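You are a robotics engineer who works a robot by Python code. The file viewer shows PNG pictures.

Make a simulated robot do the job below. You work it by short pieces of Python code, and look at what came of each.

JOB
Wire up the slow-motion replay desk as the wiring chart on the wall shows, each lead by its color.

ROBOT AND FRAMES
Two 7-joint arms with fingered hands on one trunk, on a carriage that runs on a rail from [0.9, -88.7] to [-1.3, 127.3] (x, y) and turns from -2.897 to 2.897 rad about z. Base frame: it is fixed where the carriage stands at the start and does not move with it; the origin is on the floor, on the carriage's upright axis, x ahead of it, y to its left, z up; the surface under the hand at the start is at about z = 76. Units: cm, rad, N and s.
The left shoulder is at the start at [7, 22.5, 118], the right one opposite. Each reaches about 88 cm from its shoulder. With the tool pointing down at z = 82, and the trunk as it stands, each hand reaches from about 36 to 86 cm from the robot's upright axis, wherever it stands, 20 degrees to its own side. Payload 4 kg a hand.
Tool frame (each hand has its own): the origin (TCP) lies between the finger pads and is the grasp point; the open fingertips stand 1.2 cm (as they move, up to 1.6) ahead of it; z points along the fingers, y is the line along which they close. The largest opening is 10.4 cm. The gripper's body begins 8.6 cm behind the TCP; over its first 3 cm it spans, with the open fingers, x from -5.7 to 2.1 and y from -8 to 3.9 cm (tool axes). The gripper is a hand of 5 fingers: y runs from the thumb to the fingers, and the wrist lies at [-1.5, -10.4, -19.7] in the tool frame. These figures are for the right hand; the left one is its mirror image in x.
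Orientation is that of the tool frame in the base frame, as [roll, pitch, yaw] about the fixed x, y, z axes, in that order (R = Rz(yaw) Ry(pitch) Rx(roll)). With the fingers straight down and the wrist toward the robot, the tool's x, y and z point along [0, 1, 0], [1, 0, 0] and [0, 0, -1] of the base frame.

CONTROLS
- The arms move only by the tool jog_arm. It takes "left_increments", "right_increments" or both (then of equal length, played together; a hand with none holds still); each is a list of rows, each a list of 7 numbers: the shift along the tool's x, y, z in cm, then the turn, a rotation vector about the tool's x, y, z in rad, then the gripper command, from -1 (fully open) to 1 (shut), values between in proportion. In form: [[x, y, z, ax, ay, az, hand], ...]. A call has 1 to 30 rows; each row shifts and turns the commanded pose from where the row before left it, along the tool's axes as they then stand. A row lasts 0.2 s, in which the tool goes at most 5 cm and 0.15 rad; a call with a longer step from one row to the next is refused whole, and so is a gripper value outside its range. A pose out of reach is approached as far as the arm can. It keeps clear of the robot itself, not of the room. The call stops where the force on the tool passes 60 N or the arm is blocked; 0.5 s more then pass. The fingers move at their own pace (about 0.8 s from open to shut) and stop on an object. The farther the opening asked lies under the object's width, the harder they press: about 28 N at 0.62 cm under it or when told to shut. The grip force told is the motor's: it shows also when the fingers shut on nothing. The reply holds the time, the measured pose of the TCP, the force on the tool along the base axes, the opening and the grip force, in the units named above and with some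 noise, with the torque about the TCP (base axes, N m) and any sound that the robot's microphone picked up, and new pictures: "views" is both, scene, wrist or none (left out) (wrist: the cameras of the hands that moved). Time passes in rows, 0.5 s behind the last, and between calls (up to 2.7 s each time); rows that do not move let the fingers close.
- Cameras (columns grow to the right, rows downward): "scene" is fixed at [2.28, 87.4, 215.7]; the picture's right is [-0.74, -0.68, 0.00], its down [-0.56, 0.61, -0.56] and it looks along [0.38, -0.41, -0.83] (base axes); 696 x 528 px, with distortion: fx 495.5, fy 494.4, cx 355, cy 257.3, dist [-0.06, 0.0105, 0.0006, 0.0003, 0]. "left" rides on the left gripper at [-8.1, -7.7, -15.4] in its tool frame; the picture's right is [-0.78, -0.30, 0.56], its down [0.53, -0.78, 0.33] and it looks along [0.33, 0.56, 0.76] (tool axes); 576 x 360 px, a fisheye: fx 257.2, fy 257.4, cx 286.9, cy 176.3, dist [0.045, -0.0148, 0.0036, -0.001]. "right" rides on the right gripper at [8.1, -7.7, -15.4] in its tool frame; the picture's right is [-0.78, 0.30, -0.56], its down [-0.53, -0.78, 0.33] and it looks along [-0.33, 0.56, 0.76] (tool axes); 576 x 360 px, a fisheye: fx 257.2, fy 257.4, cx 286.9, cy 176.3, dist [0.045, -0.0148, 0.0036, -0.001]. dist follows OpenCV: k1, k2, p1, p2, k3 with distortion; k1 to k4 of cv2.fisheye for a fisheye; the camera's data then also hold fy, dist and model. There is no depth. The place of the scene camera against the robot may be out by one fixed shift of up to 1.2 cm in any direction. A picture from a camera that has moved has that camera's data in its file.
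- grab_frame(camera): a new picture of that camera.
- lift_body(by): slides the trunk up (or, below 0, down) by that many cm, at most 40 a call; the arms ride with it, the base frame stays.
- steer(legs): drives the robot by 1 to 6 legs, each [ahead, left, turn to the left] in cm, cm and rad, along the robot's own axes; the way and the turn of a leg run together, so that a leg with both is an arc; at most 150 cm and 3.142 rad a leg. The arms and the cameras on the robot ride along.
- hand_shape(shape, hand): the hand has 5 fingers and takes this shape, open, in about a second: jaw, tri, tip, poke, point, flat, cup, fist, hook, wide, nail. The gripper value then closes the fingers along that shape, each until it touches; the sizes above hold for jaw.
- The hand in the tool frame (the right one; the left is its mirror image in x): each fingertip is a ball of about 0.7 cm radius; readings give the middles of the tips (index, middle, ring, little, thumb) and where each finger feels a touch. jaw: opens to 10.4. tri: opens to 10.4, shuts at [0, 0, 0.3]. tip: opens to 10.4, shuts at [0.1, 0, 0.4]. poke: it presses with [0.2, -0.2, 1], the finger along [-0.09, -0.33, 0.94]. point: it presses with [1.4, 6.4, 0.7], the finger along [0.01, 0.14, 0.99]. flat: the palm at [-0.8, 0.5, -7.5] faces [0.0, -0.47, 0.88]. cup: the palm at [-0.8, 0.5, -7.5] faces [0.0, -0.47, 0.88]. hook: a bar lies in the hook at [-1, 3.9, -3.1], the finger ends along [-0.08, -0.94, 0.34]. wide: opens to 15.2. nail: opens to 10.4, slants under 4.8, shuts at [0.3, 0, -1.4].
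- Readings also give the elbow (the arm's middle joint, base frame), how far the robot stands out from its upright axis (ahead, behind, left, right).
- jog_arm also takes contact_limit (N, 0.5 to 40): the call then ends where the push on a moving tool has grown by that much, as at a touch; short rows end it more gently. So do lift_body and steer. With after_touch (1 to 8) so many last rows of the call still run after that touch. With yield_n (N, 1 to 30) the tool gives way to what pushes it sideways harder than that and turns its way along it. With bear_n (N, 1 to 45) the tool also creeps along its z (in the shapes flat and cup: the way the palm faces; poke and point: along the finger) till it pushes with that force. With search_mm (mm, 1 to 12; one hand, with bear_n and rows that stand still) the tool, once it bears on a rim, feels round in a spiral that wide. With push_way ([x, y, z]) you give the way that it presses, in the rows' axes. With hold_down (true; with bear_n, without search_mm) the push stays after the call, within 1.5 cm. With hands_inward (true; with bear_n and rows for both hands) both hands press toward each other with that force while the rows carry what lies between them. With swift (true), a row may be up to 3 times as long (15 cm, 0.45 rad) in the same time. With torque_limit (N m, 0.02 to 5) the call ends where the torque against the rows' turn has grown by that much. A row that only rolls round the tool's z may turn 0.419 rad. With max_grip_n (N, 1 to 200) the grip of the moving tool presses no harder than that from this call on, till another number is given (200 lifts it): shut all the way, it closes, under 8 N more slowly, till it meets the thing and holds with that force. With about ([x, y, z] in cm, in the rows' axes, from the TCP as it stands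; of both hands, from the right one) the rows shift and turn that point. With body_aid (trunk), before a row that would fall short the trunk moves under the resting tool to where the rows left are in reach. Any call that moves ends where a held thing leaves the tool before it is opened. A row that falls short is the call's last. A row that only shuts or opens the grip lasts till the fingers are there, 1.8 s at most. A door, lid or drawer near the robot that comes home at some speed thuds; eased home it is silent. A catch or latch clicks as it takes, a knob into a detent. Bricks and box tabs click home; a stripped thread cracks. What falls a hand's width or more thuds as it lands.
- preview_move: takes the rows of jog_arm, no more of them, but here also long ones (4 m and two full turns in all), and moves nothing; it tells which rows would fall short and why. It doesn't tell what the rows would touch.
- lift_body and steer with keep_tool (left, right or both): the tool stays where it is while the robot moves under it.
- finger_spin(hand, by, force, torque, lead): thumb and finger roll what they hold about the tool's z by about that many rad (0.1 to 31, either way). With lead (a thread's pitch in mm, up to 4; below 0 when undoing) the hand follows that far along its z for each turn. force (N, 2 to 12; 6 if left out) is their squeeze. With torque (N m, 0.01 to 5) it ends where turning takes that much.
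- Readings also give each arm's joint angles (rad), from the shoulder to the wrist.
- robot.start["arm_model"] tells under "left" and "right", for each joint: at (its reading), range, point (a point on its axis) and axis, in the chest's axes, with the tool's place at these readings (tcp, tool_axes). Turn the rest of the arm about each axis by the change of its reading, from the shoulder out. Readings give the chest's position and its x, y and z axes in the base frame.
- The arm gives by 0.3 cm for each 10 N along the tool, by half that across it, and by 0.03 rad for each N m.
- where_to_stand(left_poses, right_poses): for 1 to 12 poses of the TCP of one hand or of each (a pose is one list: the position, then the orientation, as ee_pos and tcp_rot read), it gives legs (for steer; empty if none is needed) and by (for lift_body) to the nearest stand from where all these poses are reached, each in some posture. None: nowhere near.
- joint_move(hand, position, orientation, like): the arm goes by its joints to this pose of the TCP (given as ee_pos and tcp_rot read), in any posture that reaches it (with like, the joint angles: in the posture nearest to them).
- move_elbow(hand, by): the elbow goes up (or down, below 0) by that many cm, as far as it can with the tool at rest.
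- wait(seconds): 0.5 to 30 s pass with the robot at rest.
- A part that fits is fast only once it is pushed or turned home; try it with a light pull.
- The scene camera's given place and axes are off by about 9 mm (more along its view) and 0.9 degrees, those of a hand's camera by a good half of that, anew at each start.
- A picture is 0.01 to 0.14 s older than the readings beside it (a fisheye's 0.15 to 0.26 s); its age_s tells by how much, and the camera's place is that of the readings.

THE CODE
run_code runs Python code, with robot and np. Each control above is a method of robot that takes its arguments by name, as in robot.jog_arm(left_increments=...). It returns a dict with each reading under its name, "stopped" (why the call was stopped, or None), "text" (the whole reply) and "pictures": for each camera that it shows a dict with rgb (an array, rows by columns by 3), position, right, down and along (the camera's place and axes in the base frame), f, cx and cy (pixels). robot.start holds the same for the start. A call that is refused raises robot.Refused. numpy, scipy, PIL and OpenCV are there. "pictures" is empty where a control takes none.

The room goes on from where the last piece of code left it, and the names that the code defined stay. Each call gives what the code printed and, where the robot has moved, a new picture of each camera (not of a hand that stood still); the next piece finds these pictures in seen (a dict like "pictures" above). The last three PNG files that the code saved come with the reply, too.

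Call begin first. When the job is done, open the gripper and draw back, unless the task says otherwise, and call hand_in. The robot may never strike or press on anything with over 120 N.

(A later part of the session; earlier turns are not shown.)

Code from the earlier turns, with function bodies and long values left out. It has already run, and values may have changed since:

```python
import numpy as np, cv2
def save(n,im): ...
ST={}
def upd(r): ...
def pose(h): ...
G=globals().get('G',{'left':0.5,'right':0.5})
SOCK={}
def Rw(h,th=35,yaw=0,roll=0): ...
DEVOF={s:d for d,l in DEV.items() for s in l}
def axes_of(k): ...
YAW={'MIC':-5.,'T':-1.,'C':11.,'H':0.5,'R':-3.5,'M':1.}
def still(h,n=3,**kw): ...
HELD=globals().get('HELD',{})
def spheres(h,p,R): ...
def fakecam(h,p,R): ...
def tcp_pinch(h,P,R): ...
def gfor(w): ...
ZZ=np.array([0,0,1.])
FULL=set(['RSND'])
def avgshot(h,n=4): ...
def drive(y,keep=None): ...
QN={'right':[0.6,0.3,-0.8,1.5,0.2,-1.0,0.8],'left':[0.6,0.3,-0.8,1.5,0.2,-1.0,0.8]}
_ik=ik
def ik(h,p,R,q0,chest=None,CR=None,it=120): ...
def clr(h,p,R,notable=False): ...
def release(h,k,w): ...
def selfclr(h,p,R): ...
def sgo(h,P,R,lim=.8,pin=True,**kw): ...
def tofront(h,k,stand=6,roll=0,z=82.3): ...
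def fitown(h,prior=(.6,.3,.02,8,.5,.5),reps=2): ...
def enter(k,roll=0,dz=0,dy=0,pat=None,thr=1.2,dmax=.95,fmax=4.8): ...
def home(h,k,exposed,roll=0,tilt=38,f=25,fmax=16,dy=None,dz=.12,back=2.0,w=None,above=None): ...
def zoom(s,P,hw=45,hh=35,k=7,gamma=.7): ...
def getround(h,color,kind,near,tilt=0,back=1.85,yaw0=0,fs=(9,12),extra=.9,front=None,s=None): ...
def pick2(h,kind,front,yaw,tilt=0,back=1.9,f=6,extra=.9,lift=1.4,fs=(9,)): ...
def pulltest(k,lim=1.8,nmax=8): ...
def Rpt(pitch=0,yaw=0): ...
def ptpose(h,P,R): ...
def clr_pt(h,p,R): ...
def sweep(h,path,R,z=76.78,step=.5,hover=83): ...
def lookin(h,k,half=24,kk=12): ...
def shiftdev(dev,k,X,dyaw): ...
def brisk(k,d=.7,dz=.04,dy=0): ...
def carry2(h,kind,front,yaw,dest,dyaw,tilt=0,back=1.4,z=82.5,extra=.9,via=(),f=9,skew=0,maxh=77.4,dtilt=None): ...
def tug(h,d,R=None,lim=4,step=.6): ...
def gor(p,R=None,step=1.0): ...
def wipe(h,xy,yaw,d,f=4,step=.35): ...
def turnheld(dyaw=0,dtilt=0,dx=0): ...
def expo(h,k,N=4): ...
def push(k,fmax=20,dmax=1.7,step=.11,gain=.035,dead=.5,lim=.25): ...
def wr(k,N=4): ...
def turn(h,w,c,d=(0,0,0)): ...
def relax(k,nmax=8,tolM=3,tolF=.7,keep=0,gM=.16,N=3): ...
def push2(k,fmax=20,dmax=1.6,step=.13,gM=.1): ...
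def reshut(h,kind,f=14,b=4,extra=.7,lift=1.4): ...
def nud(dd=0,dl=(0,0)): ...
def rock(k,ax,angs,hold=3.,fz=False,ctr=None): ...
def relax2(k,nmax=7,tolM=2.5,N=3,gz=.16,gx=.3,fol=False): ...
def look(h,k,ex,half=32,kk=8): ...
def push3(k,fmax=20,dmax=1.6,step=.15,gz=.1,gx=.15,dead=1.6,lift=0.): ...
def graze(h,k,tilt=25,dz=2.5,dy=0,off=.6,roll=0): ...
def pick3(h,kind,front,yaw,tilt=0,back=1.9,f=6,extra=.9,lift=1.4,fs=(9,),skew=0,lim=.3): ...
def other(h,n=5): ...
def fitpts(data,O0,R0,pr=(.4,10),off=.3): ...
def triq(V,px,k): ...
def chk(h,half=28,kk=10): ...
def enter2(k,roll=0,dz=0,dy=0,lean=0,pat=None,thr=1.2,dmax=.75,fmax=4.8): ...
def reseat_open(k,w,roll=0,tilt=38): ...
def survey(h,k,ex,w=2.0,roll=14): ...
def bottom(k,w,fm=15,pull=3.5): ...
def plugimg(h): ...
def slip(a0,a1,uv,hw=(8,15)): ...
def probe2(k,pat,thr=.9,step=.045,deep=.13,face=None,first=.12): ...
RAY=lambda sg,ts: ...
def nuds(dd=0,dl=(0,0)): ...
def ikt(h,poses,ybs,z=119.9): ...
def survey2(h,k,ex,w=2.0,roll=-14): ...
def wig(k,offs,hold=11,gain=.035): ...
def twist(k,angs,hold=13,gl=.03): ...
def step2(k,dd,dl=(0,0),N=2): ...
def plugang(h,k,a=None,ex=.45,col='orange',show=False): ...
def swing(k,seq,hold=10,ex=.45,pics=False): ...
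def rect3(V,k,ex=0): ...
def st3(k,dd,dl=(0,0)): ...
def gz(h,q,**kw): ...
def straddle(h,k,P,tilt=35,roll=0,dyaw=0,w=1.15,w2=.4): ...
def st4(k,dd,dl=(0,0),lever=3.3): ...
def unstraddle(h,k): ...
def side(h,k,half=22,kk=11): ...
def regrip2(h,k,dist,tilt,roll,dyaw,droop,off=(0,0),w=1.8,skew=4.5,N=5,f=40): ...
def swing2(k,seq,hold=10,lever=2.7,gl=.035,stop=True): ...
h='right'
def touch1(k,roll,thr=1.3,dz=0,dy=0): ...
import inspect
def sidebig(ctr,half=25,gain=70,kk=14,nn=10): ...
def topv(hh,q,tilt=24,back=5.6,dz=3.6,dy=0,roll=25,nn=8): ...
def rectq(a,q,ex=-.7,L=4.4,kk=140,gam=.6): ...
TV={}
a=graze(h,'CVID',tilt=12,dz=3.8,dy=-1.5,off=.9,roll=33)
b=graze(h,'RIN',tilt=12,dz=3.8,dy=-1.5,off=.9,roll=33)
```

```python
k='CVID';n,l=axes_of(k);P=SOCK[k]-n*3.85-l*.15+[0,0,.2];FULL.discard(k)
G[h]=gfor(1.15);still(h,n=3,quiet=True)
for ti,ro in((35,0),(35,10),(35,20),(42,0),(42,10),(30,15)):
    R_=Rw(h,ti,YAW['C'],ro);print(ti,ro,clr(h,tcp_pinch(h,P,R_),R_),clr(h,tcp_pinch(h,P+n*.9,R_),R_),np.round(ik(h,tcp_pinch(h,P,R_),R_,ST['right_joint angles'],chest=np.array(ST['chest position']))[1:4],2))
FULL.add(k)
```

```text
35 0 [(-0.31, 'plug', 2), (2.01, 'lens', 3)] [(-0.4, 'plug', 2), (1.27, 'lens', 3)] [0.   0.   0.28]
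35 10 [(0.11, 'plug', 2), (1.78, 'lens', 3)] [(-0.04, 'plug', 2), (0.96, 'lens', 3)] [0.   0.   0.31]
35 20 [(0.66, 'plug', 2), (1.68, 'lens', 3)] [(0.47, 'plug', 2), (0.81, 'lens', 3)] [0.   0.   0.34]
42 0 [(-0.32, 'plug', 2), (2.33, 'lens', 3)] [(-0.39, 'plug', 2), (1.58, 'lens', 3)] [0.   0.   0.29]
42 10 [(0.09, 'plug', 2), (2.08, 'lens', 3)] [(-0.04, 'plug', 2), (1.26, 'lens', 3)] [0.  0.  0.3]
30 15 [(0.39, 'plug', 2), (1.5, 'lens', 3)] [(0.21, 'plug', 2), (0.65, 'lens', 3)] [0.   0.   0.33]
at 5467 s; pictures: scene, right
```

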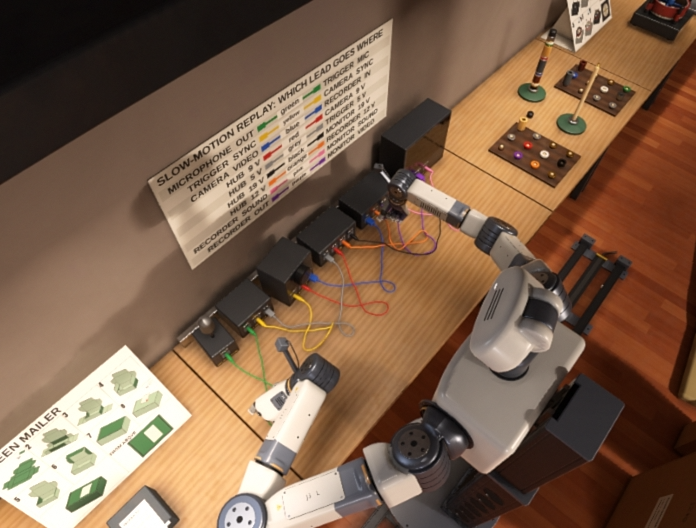

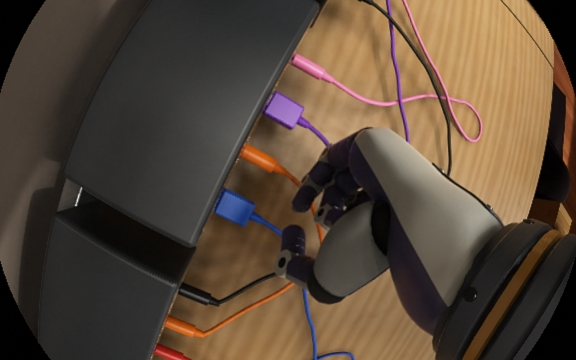

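```python
FULL.discard(k);print(G)
import copy
for ti,ro in((35,0),(35,-10),(35,10),(42,0),(30,0)):
    R_=Rw('left',ti,YAW['C'],ro);print(ti,ro,clr('left',tcp_pinch('left',P,R_),R_),clr('left',tcp_pinch('left',P+n*.9,R_),R_),[np.round(ik('left',tcp_pinch('left',P,R_),R_,ST['left_joint angles'],chest=np.array([0,yb,120.]))[1:4],2) for yb in(42.65,25,11)])
FULL.add(k)
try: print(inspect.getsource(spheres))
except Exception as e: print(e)
```

```text
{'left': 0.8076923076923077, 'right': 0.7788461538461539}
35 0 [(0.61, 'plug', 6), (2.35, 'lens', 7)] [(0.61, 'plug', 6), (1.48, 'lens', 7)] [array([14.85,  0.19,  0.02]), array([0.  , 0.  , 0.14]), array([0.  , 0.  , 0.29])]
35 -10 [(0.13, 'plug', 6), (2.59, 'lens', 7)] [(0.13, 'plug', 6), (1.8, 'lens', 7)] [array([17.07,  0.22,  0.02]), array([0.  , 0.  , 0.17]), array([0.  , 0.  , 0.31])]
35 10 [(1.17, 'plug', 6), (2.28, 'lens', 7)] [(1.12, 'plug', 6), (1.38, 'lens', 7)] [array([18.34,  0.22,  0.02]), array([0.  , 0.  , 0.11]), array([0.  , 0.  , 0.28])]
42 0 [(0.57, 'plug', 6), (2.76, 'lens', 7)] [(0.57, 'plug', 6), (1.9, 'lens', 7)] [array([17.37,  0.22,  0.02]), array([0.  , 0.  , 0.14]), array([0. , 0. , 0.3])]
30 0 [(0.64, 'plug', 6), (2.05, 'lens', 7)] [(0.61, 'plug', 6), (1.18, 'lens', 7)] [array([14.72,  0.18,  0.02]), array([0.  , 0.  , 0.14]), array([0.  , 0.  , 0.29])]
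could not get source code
at 5467 s; pictures: none, as the robot has not moved
```

```python
sgo(h,[56,20,88],Rw(h,20,5,20),step=3);sgo(h,[55,42,87],Rw(h,22,10,0),step=3)
TV['CSYNC']=topv(h,'CSYNC',tilt=16,back=6.2,dz=3.8,roll=-5,dy=1,nn=6);print(clr(h,*pose(h)))
sgo(h,[59,50,86],Rw(h,18,0,15),step=2)
TV['T5g']=graze(h,'T5',tilt=12,dz=3.8,dy=1,off=1.1,roll=15);print(clr(h,*pose(h)));a=TV['T5g']
save('a.png',np.vstack([np.hstack([rectq(TV['CSYNC'],'CSYNC'),rectq(a,'T5')]),np.hstack([rectq(a,'TSYNC'),rectq(a,'TMIC')])]))
```

```text
[(3.13, 'lens', 6), (3.27, 'plug', 1)]
right p=[59.26 50.46 84.26] F=[ 0.5  0.5 -1.3] w=1.15 gf=0.0 err 0.36 cm 0.010 rad
right p=[62.29 52.3  83.04] F=[ 1.4 -0.4 -0.8] w=1.15 gf=0.0 | right hand out of reach, approached as far as the arm can: row 4 (row 4: the arm would meet the robot's body; short by 1.3 cm and 0.017 rad) err 2.83 cm 0.038 rad
[(4.29, 'C', 7), (4.7, 'plug', 0)]
at 5476 s; pictures: scene, right, a.png
```

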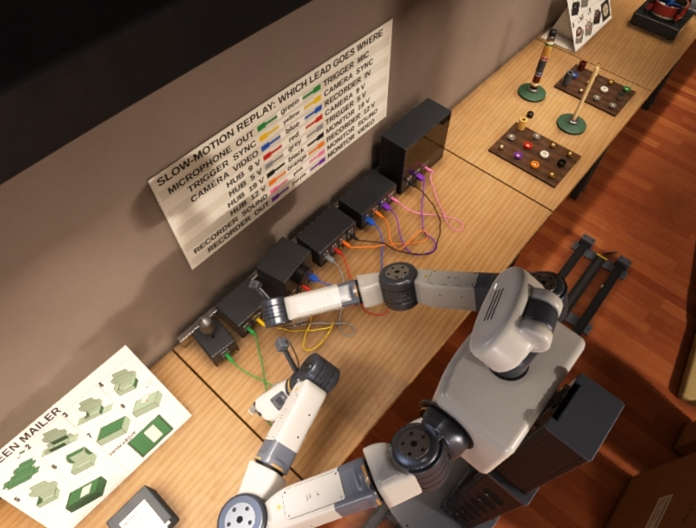

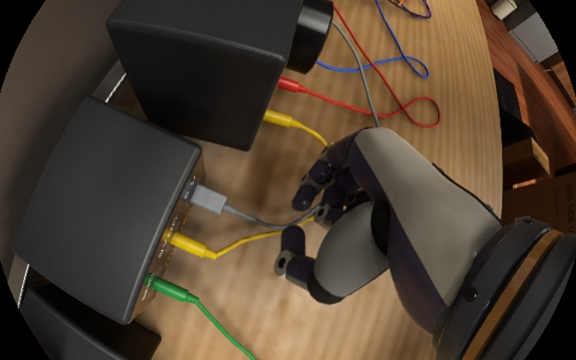

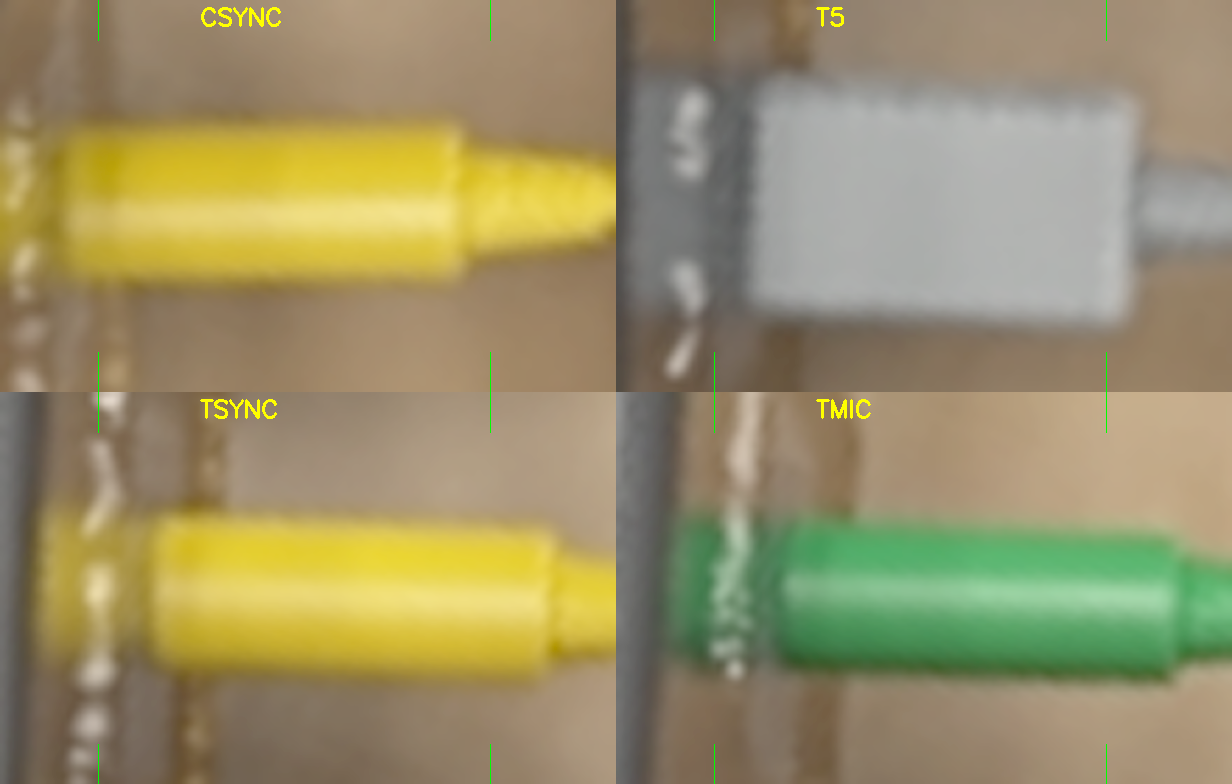

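```python
sgo(h,[54,44,90],Rw(h,22,5,10),step=2.5);sgo(h,[48,20,96],Rw(h,30,0,0),step=3)
sgo('left',[46,68,96],Rw('left',30,0),step=3)
print(ST['right_elbow'],ST['left_elbow']);drive(12);print(pose('left')[0],pose('right')[0],ST['right_elbow'])
```

```text
right p=[54.01 44.38 88.52] F=[-0.3 -0.5 -0.5] w=1.15 gf=0.0 err 0.34 cm 0.007 rad
right p=[53.57 40.76 89.48] F=[-0.7 -0.3 -0.1] w=1.15 gf=0.1 | right hand out of reach, approached as far as the arm can: row 2 (row 2: joint 6, 7 at its end (1 is at the shoulder); short by 2.0 cm and 0.017 rad) err 22.09 cm 0.214 rad
Traceback (most recent call last):
  File "code502", line 2, in <module>
    sgo('left',[46,68,96],Rw('left',30,0),step=3)
    ~~~^^^^^^^^^^^^^^^^^^^^^^^^^^^^^^^^^^^^^^^^^^
  File "code162", line 12, in sgo
    if c[0]<lim or s_<3: raise Exception('blocked %s self %s'%(c,s_))
                         ^^^^^^^^^^^^^^^^^^^^^^^^^^^^^^^^^^^^^^^^^^^^
Exception: blocked (19.17, 'table', 0) self 2.5
at 5479 s; pictures: scene, right
```

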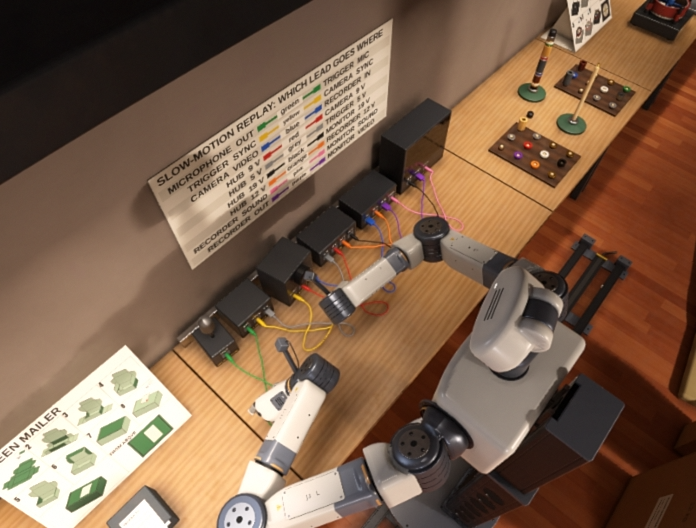

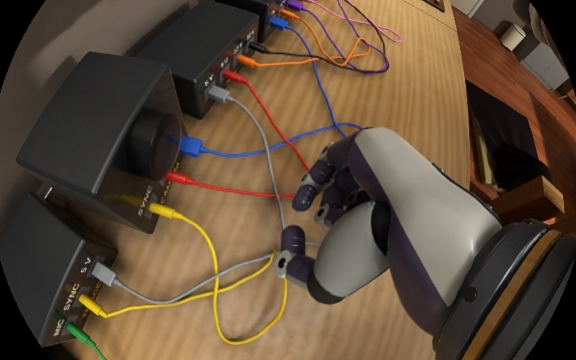

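```python
print(ST['right_joint angles'],ST['right_elbow'],pose(h)[0],QN[h]);print([j['range'] for j in robot.start['arm_model']['right']['joints']] if 'joints' in robot.start['arm_model']['right'] else robot.start['arm_model']['right'])
for P,R in(([53,36,92],Rw(h,15,20,15)),([52,28,95],Rw(h,15,25,20)),([48,20,96],Rw(h,30,0,0))):
    p_=tcp_pinch(h,P,R);print(P,ik(h,p_,R,ST['right_joint angles'],chest=np.array(ST['chest position']))[:4],_ik(h,p_,R,QN[h])[:4])
```

```text
[1.232, 0.173, -1.531, 1.639, 0.785, -2.009, 3.011] [38.49, 16.23, 108.89] [53.57 40.76 89.48] [0.6, 0.3, -0.8, 1.5, 0.2, -1.0, 0.8]
{'at': [1.23691, -0.0761, -0.73566, 1.42052, 0.35343, -1.90346, 0.79238], 'range': [[-1.15192, 2.96706], [-0.40143, 2.56563], [-2.56563, 2.56563], [0.03491, 2.51327], [-2.86234, 2.86234], [-2.00713, 2.00713], [-3.00197, 3.00197]], 'point': [[7.0, -15.5, 0.0], [7.0, -22.5, 0.0], [16.61, -21.72, -3.33], [39.42, -18.58, -9.67], [44.64, -11.73, -3.77], [51.89, 2.91, 10.59], [55.2, 2.91, 6.2]], 'axis': [[0.0, -1.0, 0.0], [-0.3277, 0.0, -0.9448], [0.942, 0.0761, -0.3267], [0.2732, -0.7393, 0.6155], [0.3335, 0.673, 0.6602], [0.5686, -0.7022, 0.4285], [0.6019, 0.0001, -0.7986]], 'slides': [False, False, False, False, False, False, False], 'tcp': [62.34, 4.41, -9.13], 'tool_axes': [[0.0, 1.0, 0.0001], [1.0, 0.0, 0.0001], [0.0001, 0.0001, -1.0]]}
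[53, 36, 92] (array([ 1.31,  0.42, -1.54,  1.82,  0.94, -1.79,  2.69]), np.float64(7.32410687763558e-15), np.float64(3.6944258746978295e-16), np.float64(0.22107678182049417)) (array([ 0.4 , -0.35, -0.3 ,  1.82, -0.65, -1.99,  1.37]), np.float64(0.21042439879347885), np.float64(0.009550198877103034), np.float64(0.020000000000000018))
[52, 28, 95] (array([ 1.38,  0.73, -1.52,  1.99,  1.04, -1.65,  2.51]), np.float64(2.58641459868177e-14), np.float64(2.040169487047684e-16), np.float64(0.36175166090630473)) (array([ 1.38,  0.73, -1.51,  1.99,  1.04, -1.65,  2.51]), np.float64(7.944109290391274e-15), np.float64(5.16422484988706e-16), np.float64(0.3602794260683795))
[48, 20, 96] (array([ 0.18, -0.25, -0.22,  2.2 , -1.  , -1.84,  1.39]), np.float64(2.58641459868177e-14), np.float64(4.287071034972212e-16), np.float64(0.14729659479849438)) (array([ 0.18, -0.25, -0.22,  2.2 , -1.  , -1.84,  1.39]), np.float64(2.58641459868177e-14), np.float64(4.287071034972212e-16), np.float64(0.14729659479849438))
at 5479 s; pictures: none, as the robot has not moved
```

```python
sgo(h,[53,36,93],Rw(h,15,20,15),step=2);sgo(h,[52,26,97],Rw(h,18,25,20),step=2.5);sgo(h,[50,14,100],Rw(h,25,20,15),step=2.5)
print(ST['right_joint angles'],ST['right_elbow'])
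r=upd(robot.move_elbow(hand=h,by=-20));print(r['stopped'],ST['right_joint angles'],ST['right_elbow'])
```

```text
[1.274, 1.157, -1.318, 2.217, 0.922, -1.611, 2.435] [21.6, -10.1, 116.15]
None [0.562, 0.798, -0.401, 2.217, 0.586, -1.993, 2.023] [21.21, -3.73, 100.84]
at 5486 s; pictures: scene, right
```

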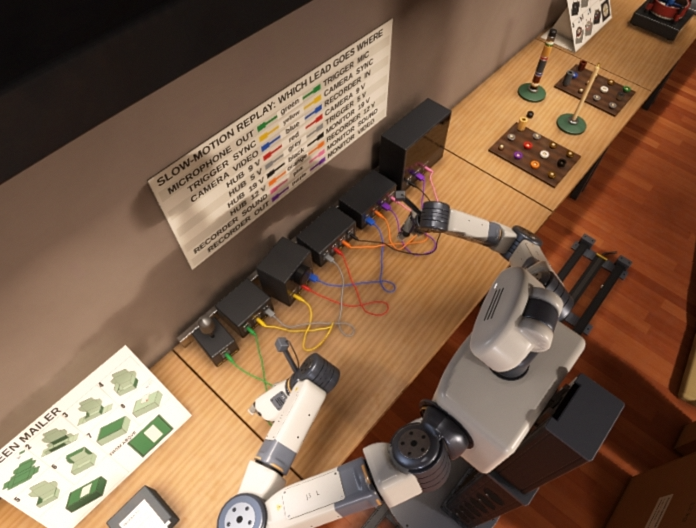

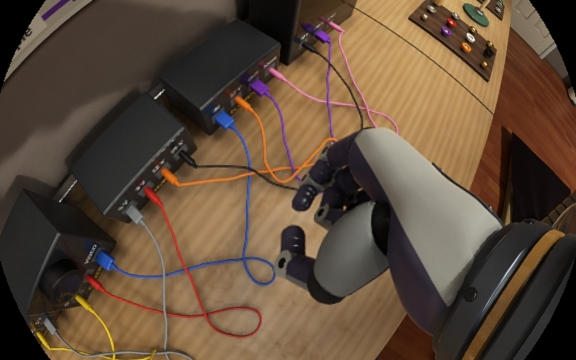

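```python
sgo(h,[53,14,97],Rw(h,38,0,5),step=2.5)
r=upd(robot.move_elbow(hand=h,by=-8));print(r['stopped'],ST['right_joint angles'],ST['right_elbow'])
sgo('left',[48,68,96],Rw('left',32,0),step=3)
print(ST['left_joint angles'],ST['left_elbow']);drive(13);print(pose('left')[0],pose('right')[0],ST['right_elbow'])
```

```text
right p=[54.02 13.78 95.71] F=[-0.7  0.6 -0.7] w=1.15 gf=0.1 err 0.41 cm 0.007 rad
None [0.798, 0.829, -0.951, 2.145, 0.281, -2.011, 2.615] [24.69, -4.2, 103.92]
left p=[47.66 69.65 94.75] F=[-0.4  1.4  0.2] w=0.95 gf=0.1 | left hand out of reach, approached as far as the arm can: row 3 (row 3: joint 6, 7 at its end (1 is at the shoulder); short by 2.0 cm and 0.035 rad) err 1.77 cm 0.043 rad
[1.34, 0.899, -1.658, 2.267, 0.682, -2.012, 3.005] [28.36, 90.2, 115.3]
chest [-0.12, 13.04, 120.75] None
[47.86 40.62 94.94] [ 54.35 -15.24  95.92] [24.99, -33.03, 104.34]
at 5491 s; pictures: scene, right, left
```

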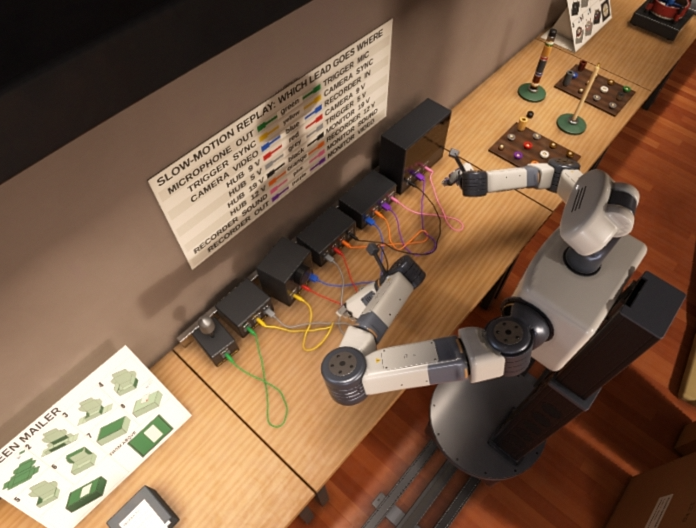

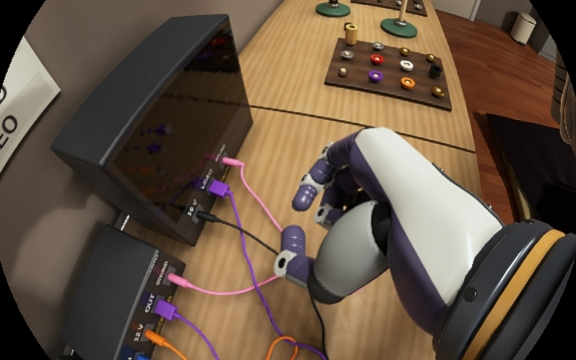

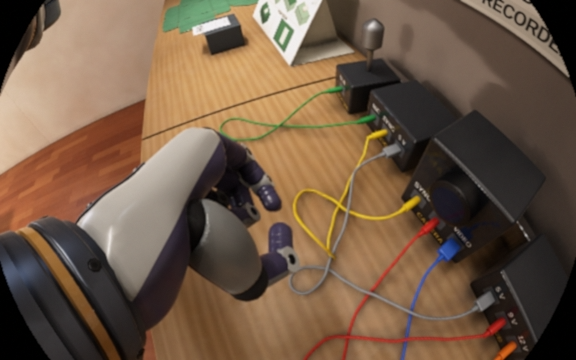

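```python
sgo(h,[56,-14,92],Rw(h,18,12,12),step=2)
r=upd(robot.move_elbow(hand=h,by=-20));print(r['stopped'],ST['right_joint angles'],ST['right_elbow'])
sgo('left',[55,39,92],Rw('left',16,-14,-12),step=2)
r=upd(robot.move_elbow(hand='left',by=-28));print(r['stopped'],ST['left_joint angles'],ST['left_elbow'])
```

```text
None [0.415, -0.002, 0.007, 1.908, -0.412, -1.932, 1.276] [22.73, -9.11, 89.99]
left p=[55.04 39.09 90.57] F=[0.1 0.1 0.2] w=0.95 gf=0.1 err 0.31 cm 0.002 rad
None [0.639, 0.588, -0.599, 1.922, 0.351, -2.009, 1.97] [25.15, 53.75, 97.45]
at 5498 s; pictures: scene, right, left
```

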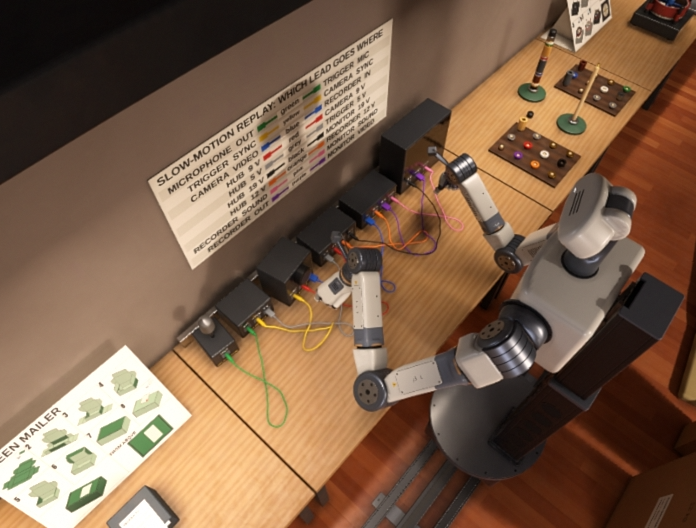

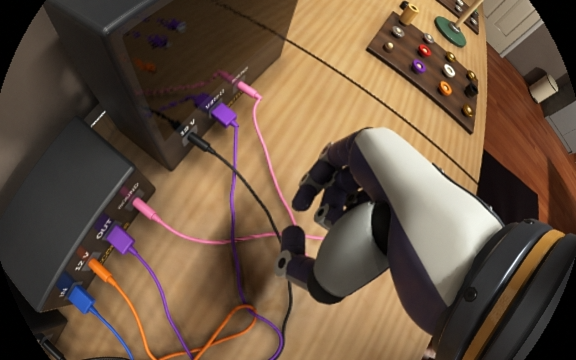

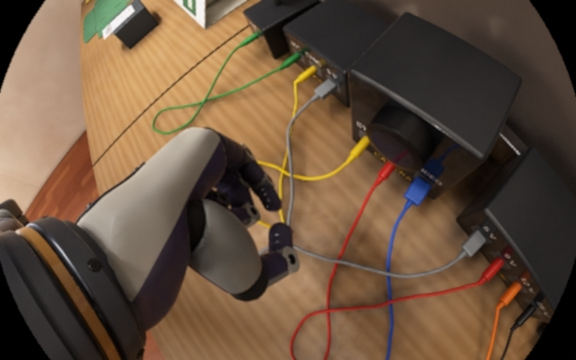

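```python
sgo('left',[58,36,89],Rw('left',14,-22,-14),step=2)
r=upd(robot.move_elbow(hand='left',by=-7));print(r['stopped'],ST['left_joint angles'],ST['left_elbow'])
h='left';k='CVID';n,l=axes_of(k);HELD['h']=h;HELD['on']=False
sgo(h,[60,34,86.5],Rw(h,32,YAW['C'],0),step=2,astep=.08);print(ST['left_joint angles'],ST['left_elbow'])
a=topv(h,k,tilt=32,back=5.2,dz=2.8,roll=-7,dy=-1);print(ST['left_joint angles'],ST['left_elbow'])
save('a.png',np.hstack([rectq(a,k,L=5.6),rectq(a,'H5')]));save('b.png',look(h,k,0,half=40,kk=8))
```

```text
left p=[57.83 35.49 87.28] F=[-0.1 -0.3  0. ] w=0.95 gf=0.1 err 0.40 cm 0.001 rad
None [0.478, 0.113, -0.199, 1.768, -0.164, -1.918, 1.363] [23.85, 39.36, 90.44]
[0.471, -0.012, -0.417, 1.541, -0.689, -1.857, 2.079] [23.75, 34.5, 90.17]
[0.562, -0.028, -0.48, 1.243, -0.712, -1.756, 2.19] [26.17, 33.89, 91.92]
at 5504 s; pictures: scene, left, a.png, b.png
```

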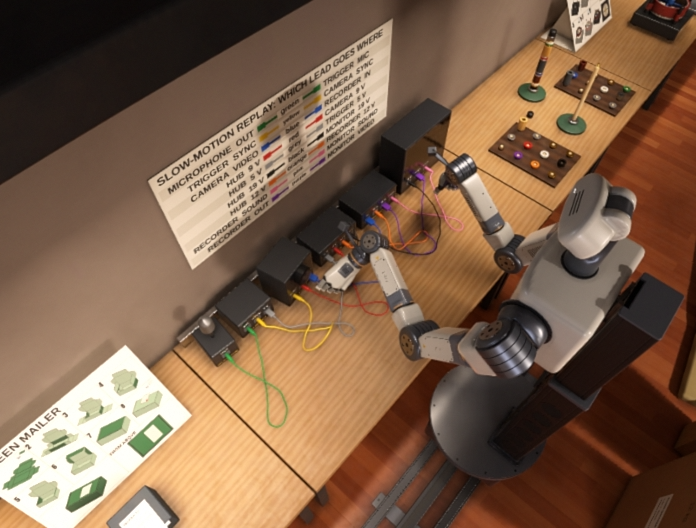

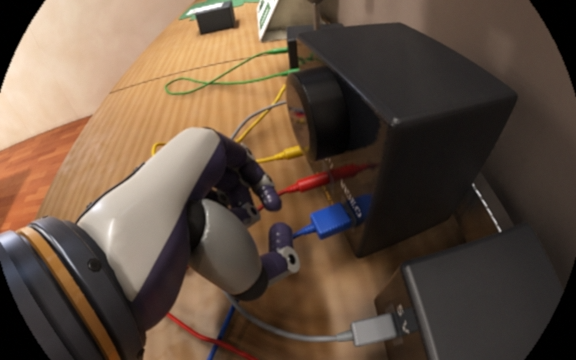

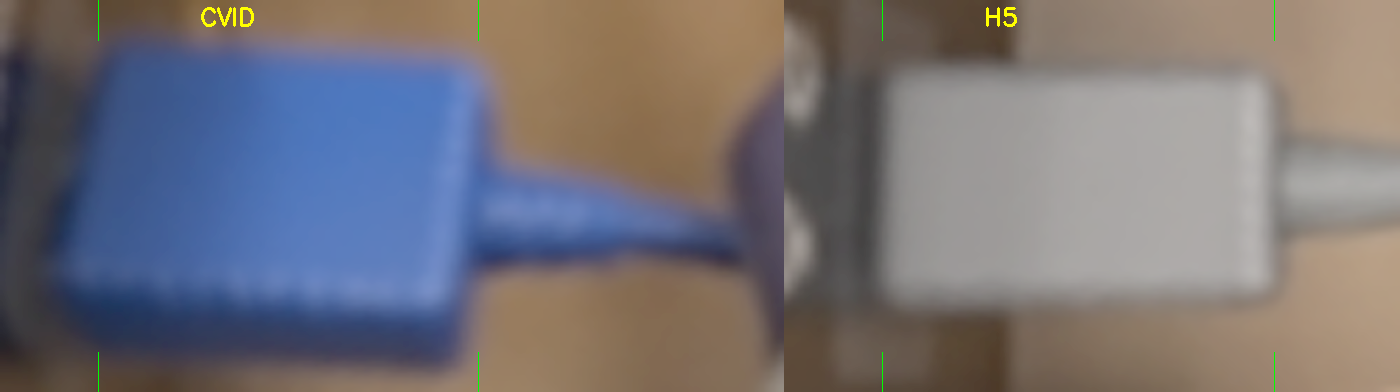

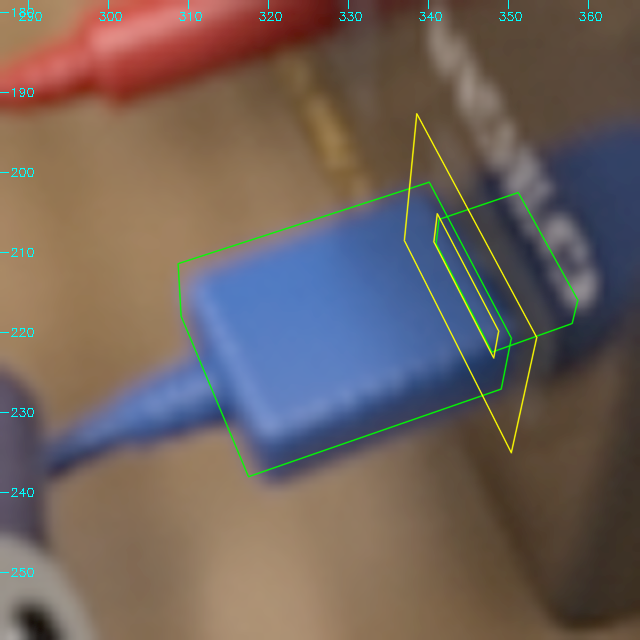

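```python
FULL.discard(k);P=SOCK[k]-n*3.8-l*.2+[0,0,.15]
straddle(h,k,P,tilt=35,roll=6)
F=st4(k,0)
for i in range(7):
    F=st4(k,.12)
    if -F[0]>3.5: break
save('a.png',rectq(avgshot(h,6),k,L=5.6))
```

```text
[(0.93, 'plug', 6), (2.25, 'lens', 7)]
left p=[65.78 34.45 78.78] F=[ 0.04 -0.09  0.07] w=0.34 gf=0.1
[[65.21 35.13 80.15]
 [65.35 33.16 80.1 ]]
d 0.00 dc -0.00 [0. 0.] F [-0.1  0.3 -0.1] M [-2.  0.  0.] touch [None, None] [1]
d 0.12 dc 0.11 [0. 0.] F [-0.3  0.1  0.3] M [-1. -0.  2.] touch [[-0.46, 0.32, -1.08], None] []
d 0.24 dc 0.23 [0. 0.] F [-0.3 -0.4 -0.2] M [-1. -0.  0.] touch [[-0.46, 0.32, -1.08], None] []
d 0.36 dc 0.25 [0. 0.] F [-2.5  0.2  0.4] M [1. 1. 1.] touch [[-0.61, 0.67, -0.9], None] []
d 0.48 dc 0.22 [0. 0.] F [-5.6 -0.  -0.2] M [-1.  1.  3.] touch [[-0.7, 0.57, -0.83], None] []
at 5519 s; pictures: scene, left, a.png
```

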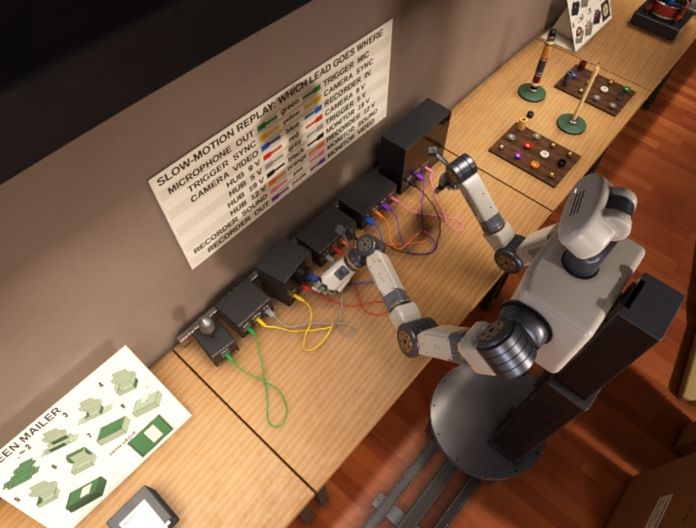

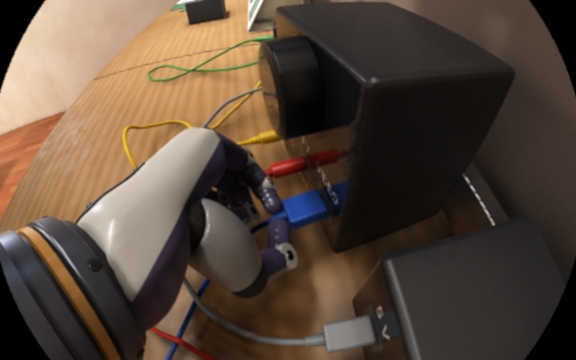

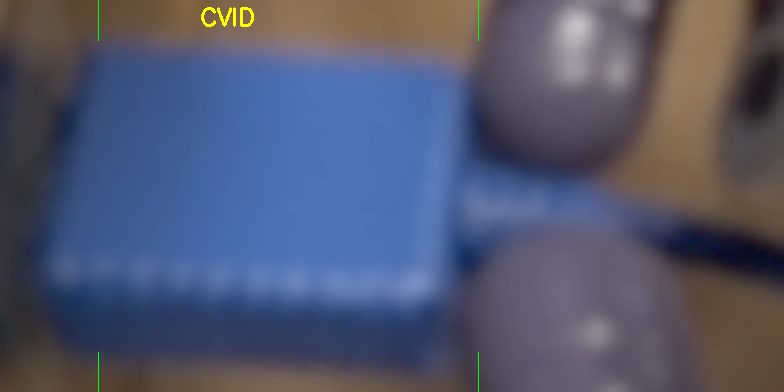

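```python
for i in range(7):
    F=st4(k,float(np.clip((11.5+F[0])*.03,0,.08)),(.025,0))
    if abs(F[1])>3: break
save('a.png',rectq(avgshot(h,6),k,L=5.6))
```

```text
d 0.56 dc 0.31 [0.02 0.  ] F [-5.6  0.2 -0.4] M [-0.  1.  3.] touch [[-0.66, 0.46, -0.82], [-0.72, -0.54, -0.91]] []
d 0.64 dc 0.25 [0.05 0.  ] F [-8.5  0.4 -0.1] M [ 2. -1.  5.] touch [[-0.75, 0.59, -0.77], [-0.87, -0.44, -0.94]] []
d 0.72 dc 0.30 [0.08 0.  ] F [-9.2  1.1 -0.3] M [0. 2. 5.] touch [[-0.69, 0.45, -0.61], [-0.79, -0.6, -0.72]] []
d 0.79 dc 0.36 [0.1 0. ] F [-9.4  0.8  0.1] M [3. 4. 5.] touch [[-0.73, 0.53, -0.7], [-0.78, -0.53, -0.84]] []
d 0.85 dc 0.34 [0.12 0.  ] F [-11.4   0.5   0.6] M [-3.  4.  6.] touch [[-0.69, 0.56, -0.67], [-0.7, -0.35, -0.88]] []
d 0.86 dc 0.38 [0.15 0.  ] F [-10.4   0.6   0.5] M [0. 1. 4.] touch [[-0.65, 0.54, -0.64], [-0.8, -0.56, -0.76]] []
d 0.89 dc 0.39 [0.18 0.  ] F [-10.9   0.2   0.3] M [0. 3. 3.] touch [[-0.6, 0.53, -0.68], [-0.84, -0.54, -0.84]] []
at 5532 s; pictures: scene, a.png
```

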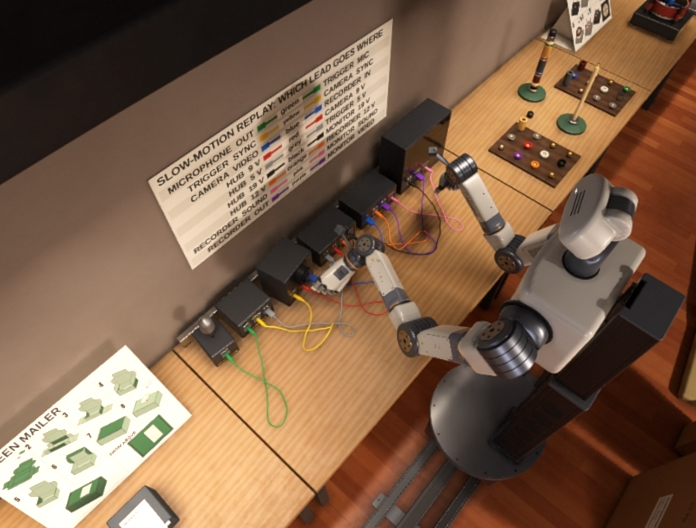

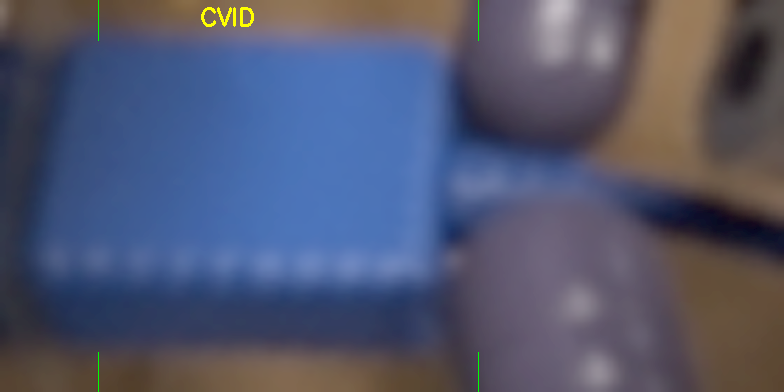

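```python
for i in range(2): F=st4(k,.06)
for i in range(3): F=st4(k,-.2)
unstraddle(h,k)
a=topv(h,k,tilt=22,back=5.2,dz=3.2,roll=12,dy=-1);save('a.png',np.hstack([rectq(a,k),rectq(a,'C9')]))
```

```text
d 0.95 dc 0.36 [0.18 0.  ] F [-13.   -0.2   0.3] M [-1.  4.  5.] touch [[-0.6, 0.58, -0.63], [-0.8, -0.53, -0.73]] []
d 1.01 dc 0.42 [0.18 0.  ] F [-13.   -0.3   0.4] M [1. 6. 4.] touch [[-0.7, 0.54, -0.68], [-0.75, -0.47, -0.81]] []
d 0.81 dc 0.45 [0.18 0.  ] F [-7.9 -1.2  1.2] M [1. 3. 4.] touch [[-0.73, 0.5, -0.67], [-0.81, -0.46, -0.8]] []
d 0.61 dc 0.48 [0.18 0.  ] F [-2.8  0.   0.1] M [1. 2. 2.] touch [[-0.72, 0.47, -0.76], [-0.62, -0.51, -0.96]] []
d 0.41 dc 0.41 [0.18 0.  ] F [-0.1  0.6 -0.1] M [1. 1. 1.] touch [[-0.37, 0.29, -1.22], None] []
at 5546 s; pictures: scene, left, a.png
```

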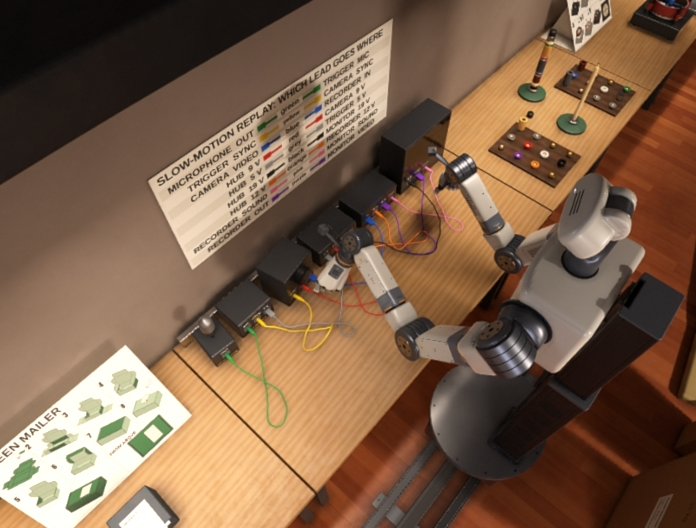

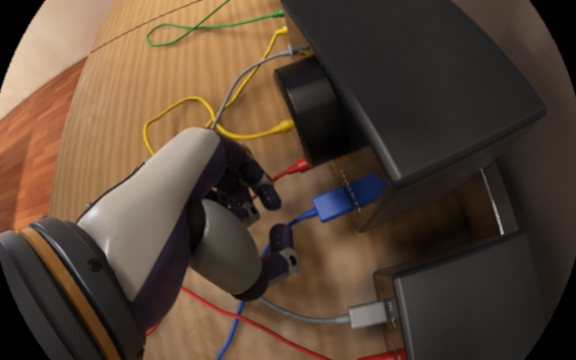

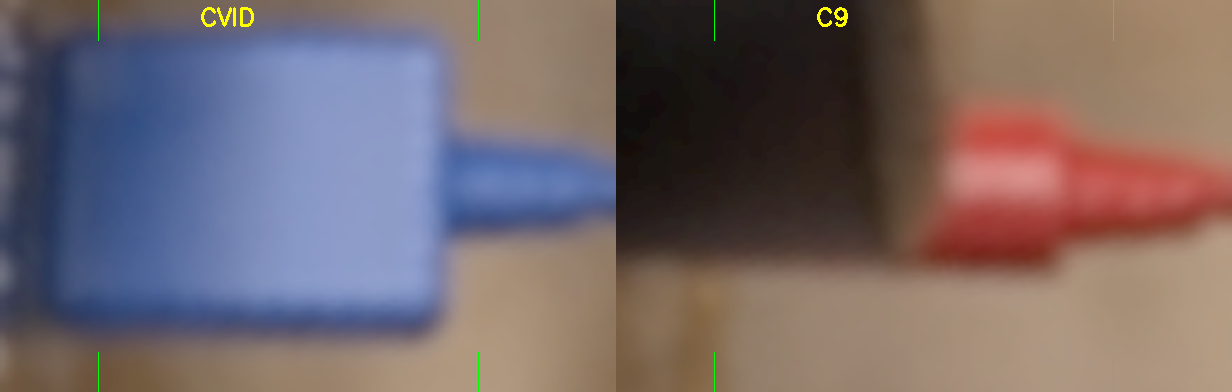

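```python
sgo('left',[56,38,92],Rw('left',25,-8,-10),step=2.5)
h='right';k='MVID';n,l=axes_of(k);HELD['h']=h
sgo(h,[60,-21,87],Rw(h,34,0,15),step=2,astep=.08)
a=topv(h,k,tilt=36,back=5.2,dz=3.0,roll=22,nn=6);print(clr(h,*pose(h)),ST['right_joint angles'])
save('a.png',np.vstack([np.hstack([rectq(a,k,L=5),rectq(a,'M19',L=5)]),np.hstack([rectq(a,'MSND',L=5),rectq(a,'ROUT',L=5)])]))
FULL.discard(k);P=np.array([66.45,-22.9,80.1])
for ti,ro in((35,0),(35,8),(35,15),(40,8)):
    R_=Rw(h,ti,0,ro);print(ti,ro,clr(h,tcp_pinch(h,P,R_),R_),clr(h,tcp_pinch(h,P+n*.9,R_),R_))
FULL.add(k)
```

```text
[(2.33, 'plug', 6), (4.47, 'M', 2)] [0.421, 0.208, 0.091, 1.489, -0.108, -1.388, 1.761]
35 0 [(0.04, 'plug', 2), (3.12, 'M', 2)] [(0.02, 'plug', 2), (2.22, 'M', 2)]
35 8 [(0.29, 'plug', 2), (3.09, 'table', 0)] [(0.23, 'plug', 2), (2.22, 'M', 2)]
35 15 [(0.62, 'plug', 2), (2.91, 'table', 11)] [(0.53, 'plug', 2), (2.22, 'M', 2)]
40 8 [(0.28, 'plug', 2), (2.68, 'table', 11)] [(0.24, 'plug', 2), (2.24, 'M', 2)]
at 5552 s; pictures: scene, right, left, a.png
```

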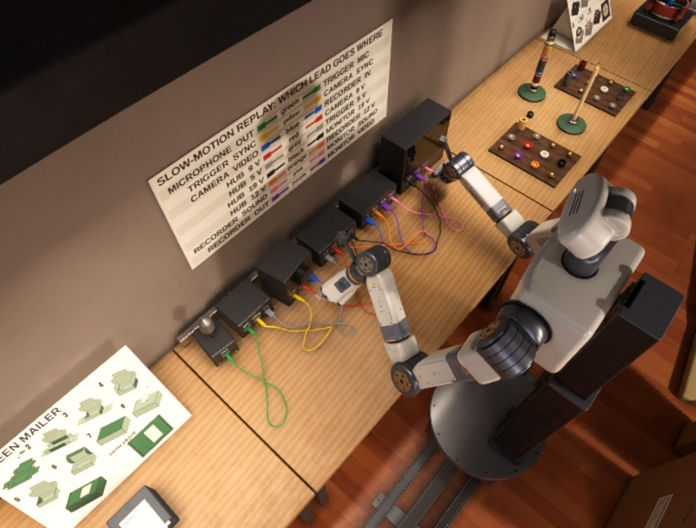

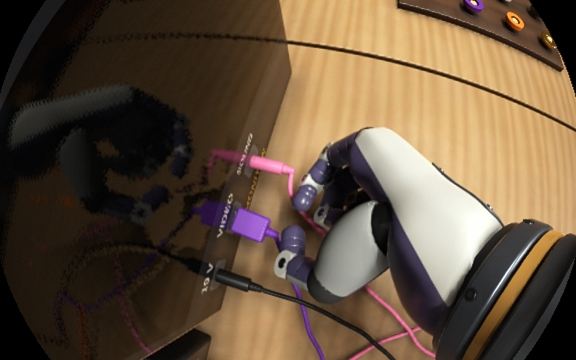

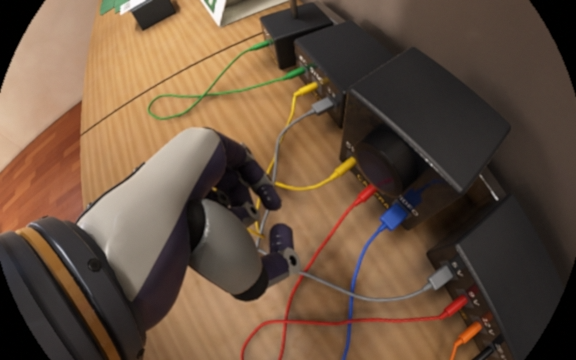

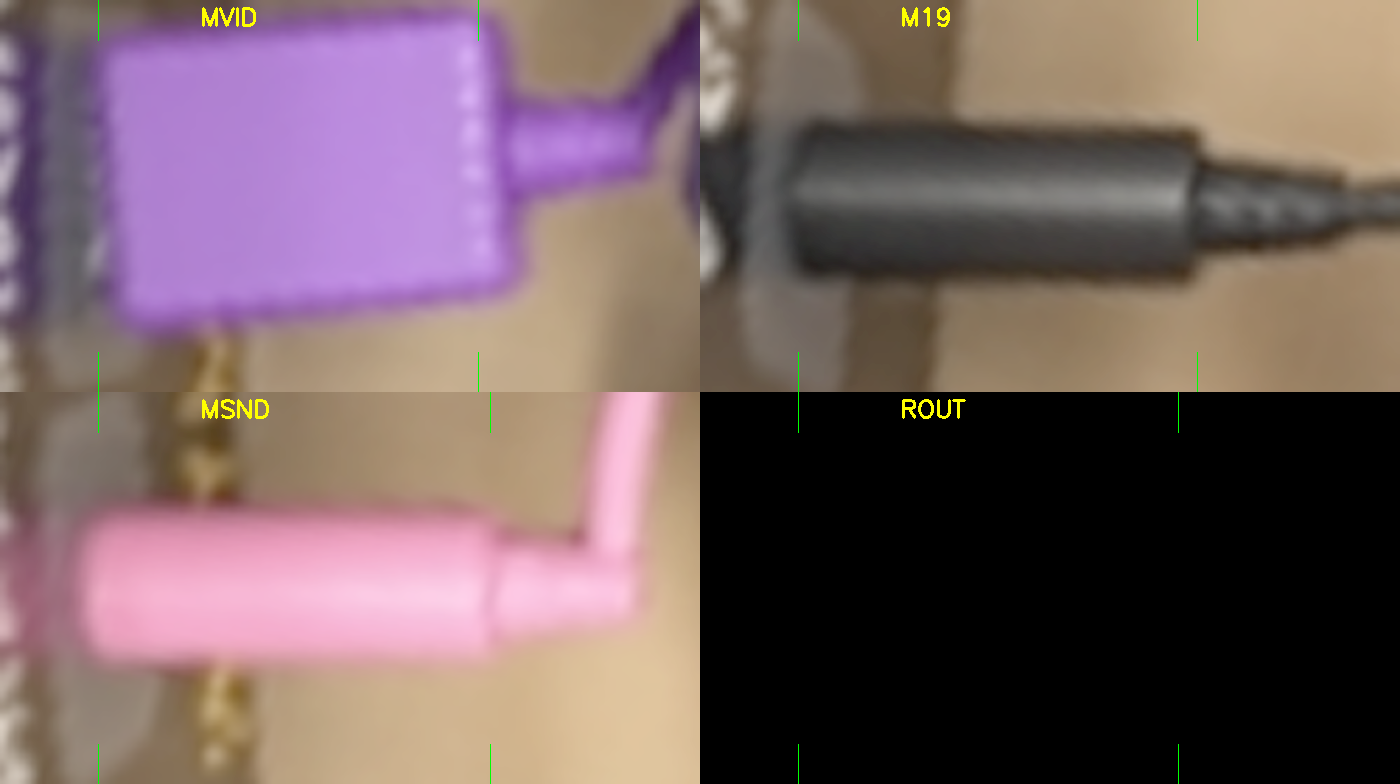

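```python
FULL.discard(k);P=np.array([66.38,-22.85,80.15])
straddle(h,k,P,tilt=35,roll=14)
F=st4(k,0)
for i in range(7):
    F=st4(k,.12)
    if -F[0]>3.: break
a=avgshot(h,6);save('a.png',np.vstack([rectq(a,k,L=5.6),rectq(a,'MSND',L=5.6)]))
```

```text
[(0.56, 'plug', 2), (3.0, 'table', 11)]
right p=[ 67.35 -22.71  80.36] F=[-0.1 -0.7  0.4] w=1.15 gf=0.0 err 0.40 cm 0.003 rad
right p=[ 67.16 -22.4   78.87] F=[-0.31  0.01  0.03] w=0.53 gf=0.0
[[ 66.67 -23.73  79.91]
 [ 66.53 -21.7   80.44]]
d 0.00 dc 0.01 [0. 0.] F [ 0.1 -0.2  0.6] M [-0. -1.  3.] touch [None, None] [1]
d 0.12 dc 0.13 [0. 0.] F [0.3 0.2 0.6] M [ 1. -2. -1.] touch [None, None] [1]
d 0.24 dc 0.24 [0. 0.] F [-0.  -0.   0.1] M [ 0. -0.  1.] touch [None, None] [1]
d 0.36 dc 0.35 [0. 0.] F [-0.2 -0.2  0.5] M [-2. -3. -1.] touch [None, None] [1]
d 0.48 dc 0.47 [0. 0.] F [-0.3 -0.5  0.2] M [-1.  1. -2.] touch [[0.37, 0.33, -0.96], None] []
d 0.60 dc 0.47 [0. 0.] F [-2.9 -0.1 -0. ] M [3. 2. 1.] touch [[0.63, 0.6, -0.87], None] []
d 0.72 dc 0.56 [0. 0.] F [-3.4 -0.  -0.1] M [ 2. -0. -2.] touch [[0.63, 0.63, -0.82], None] []
at 5573 s; pictures: scene, right, a.png
```

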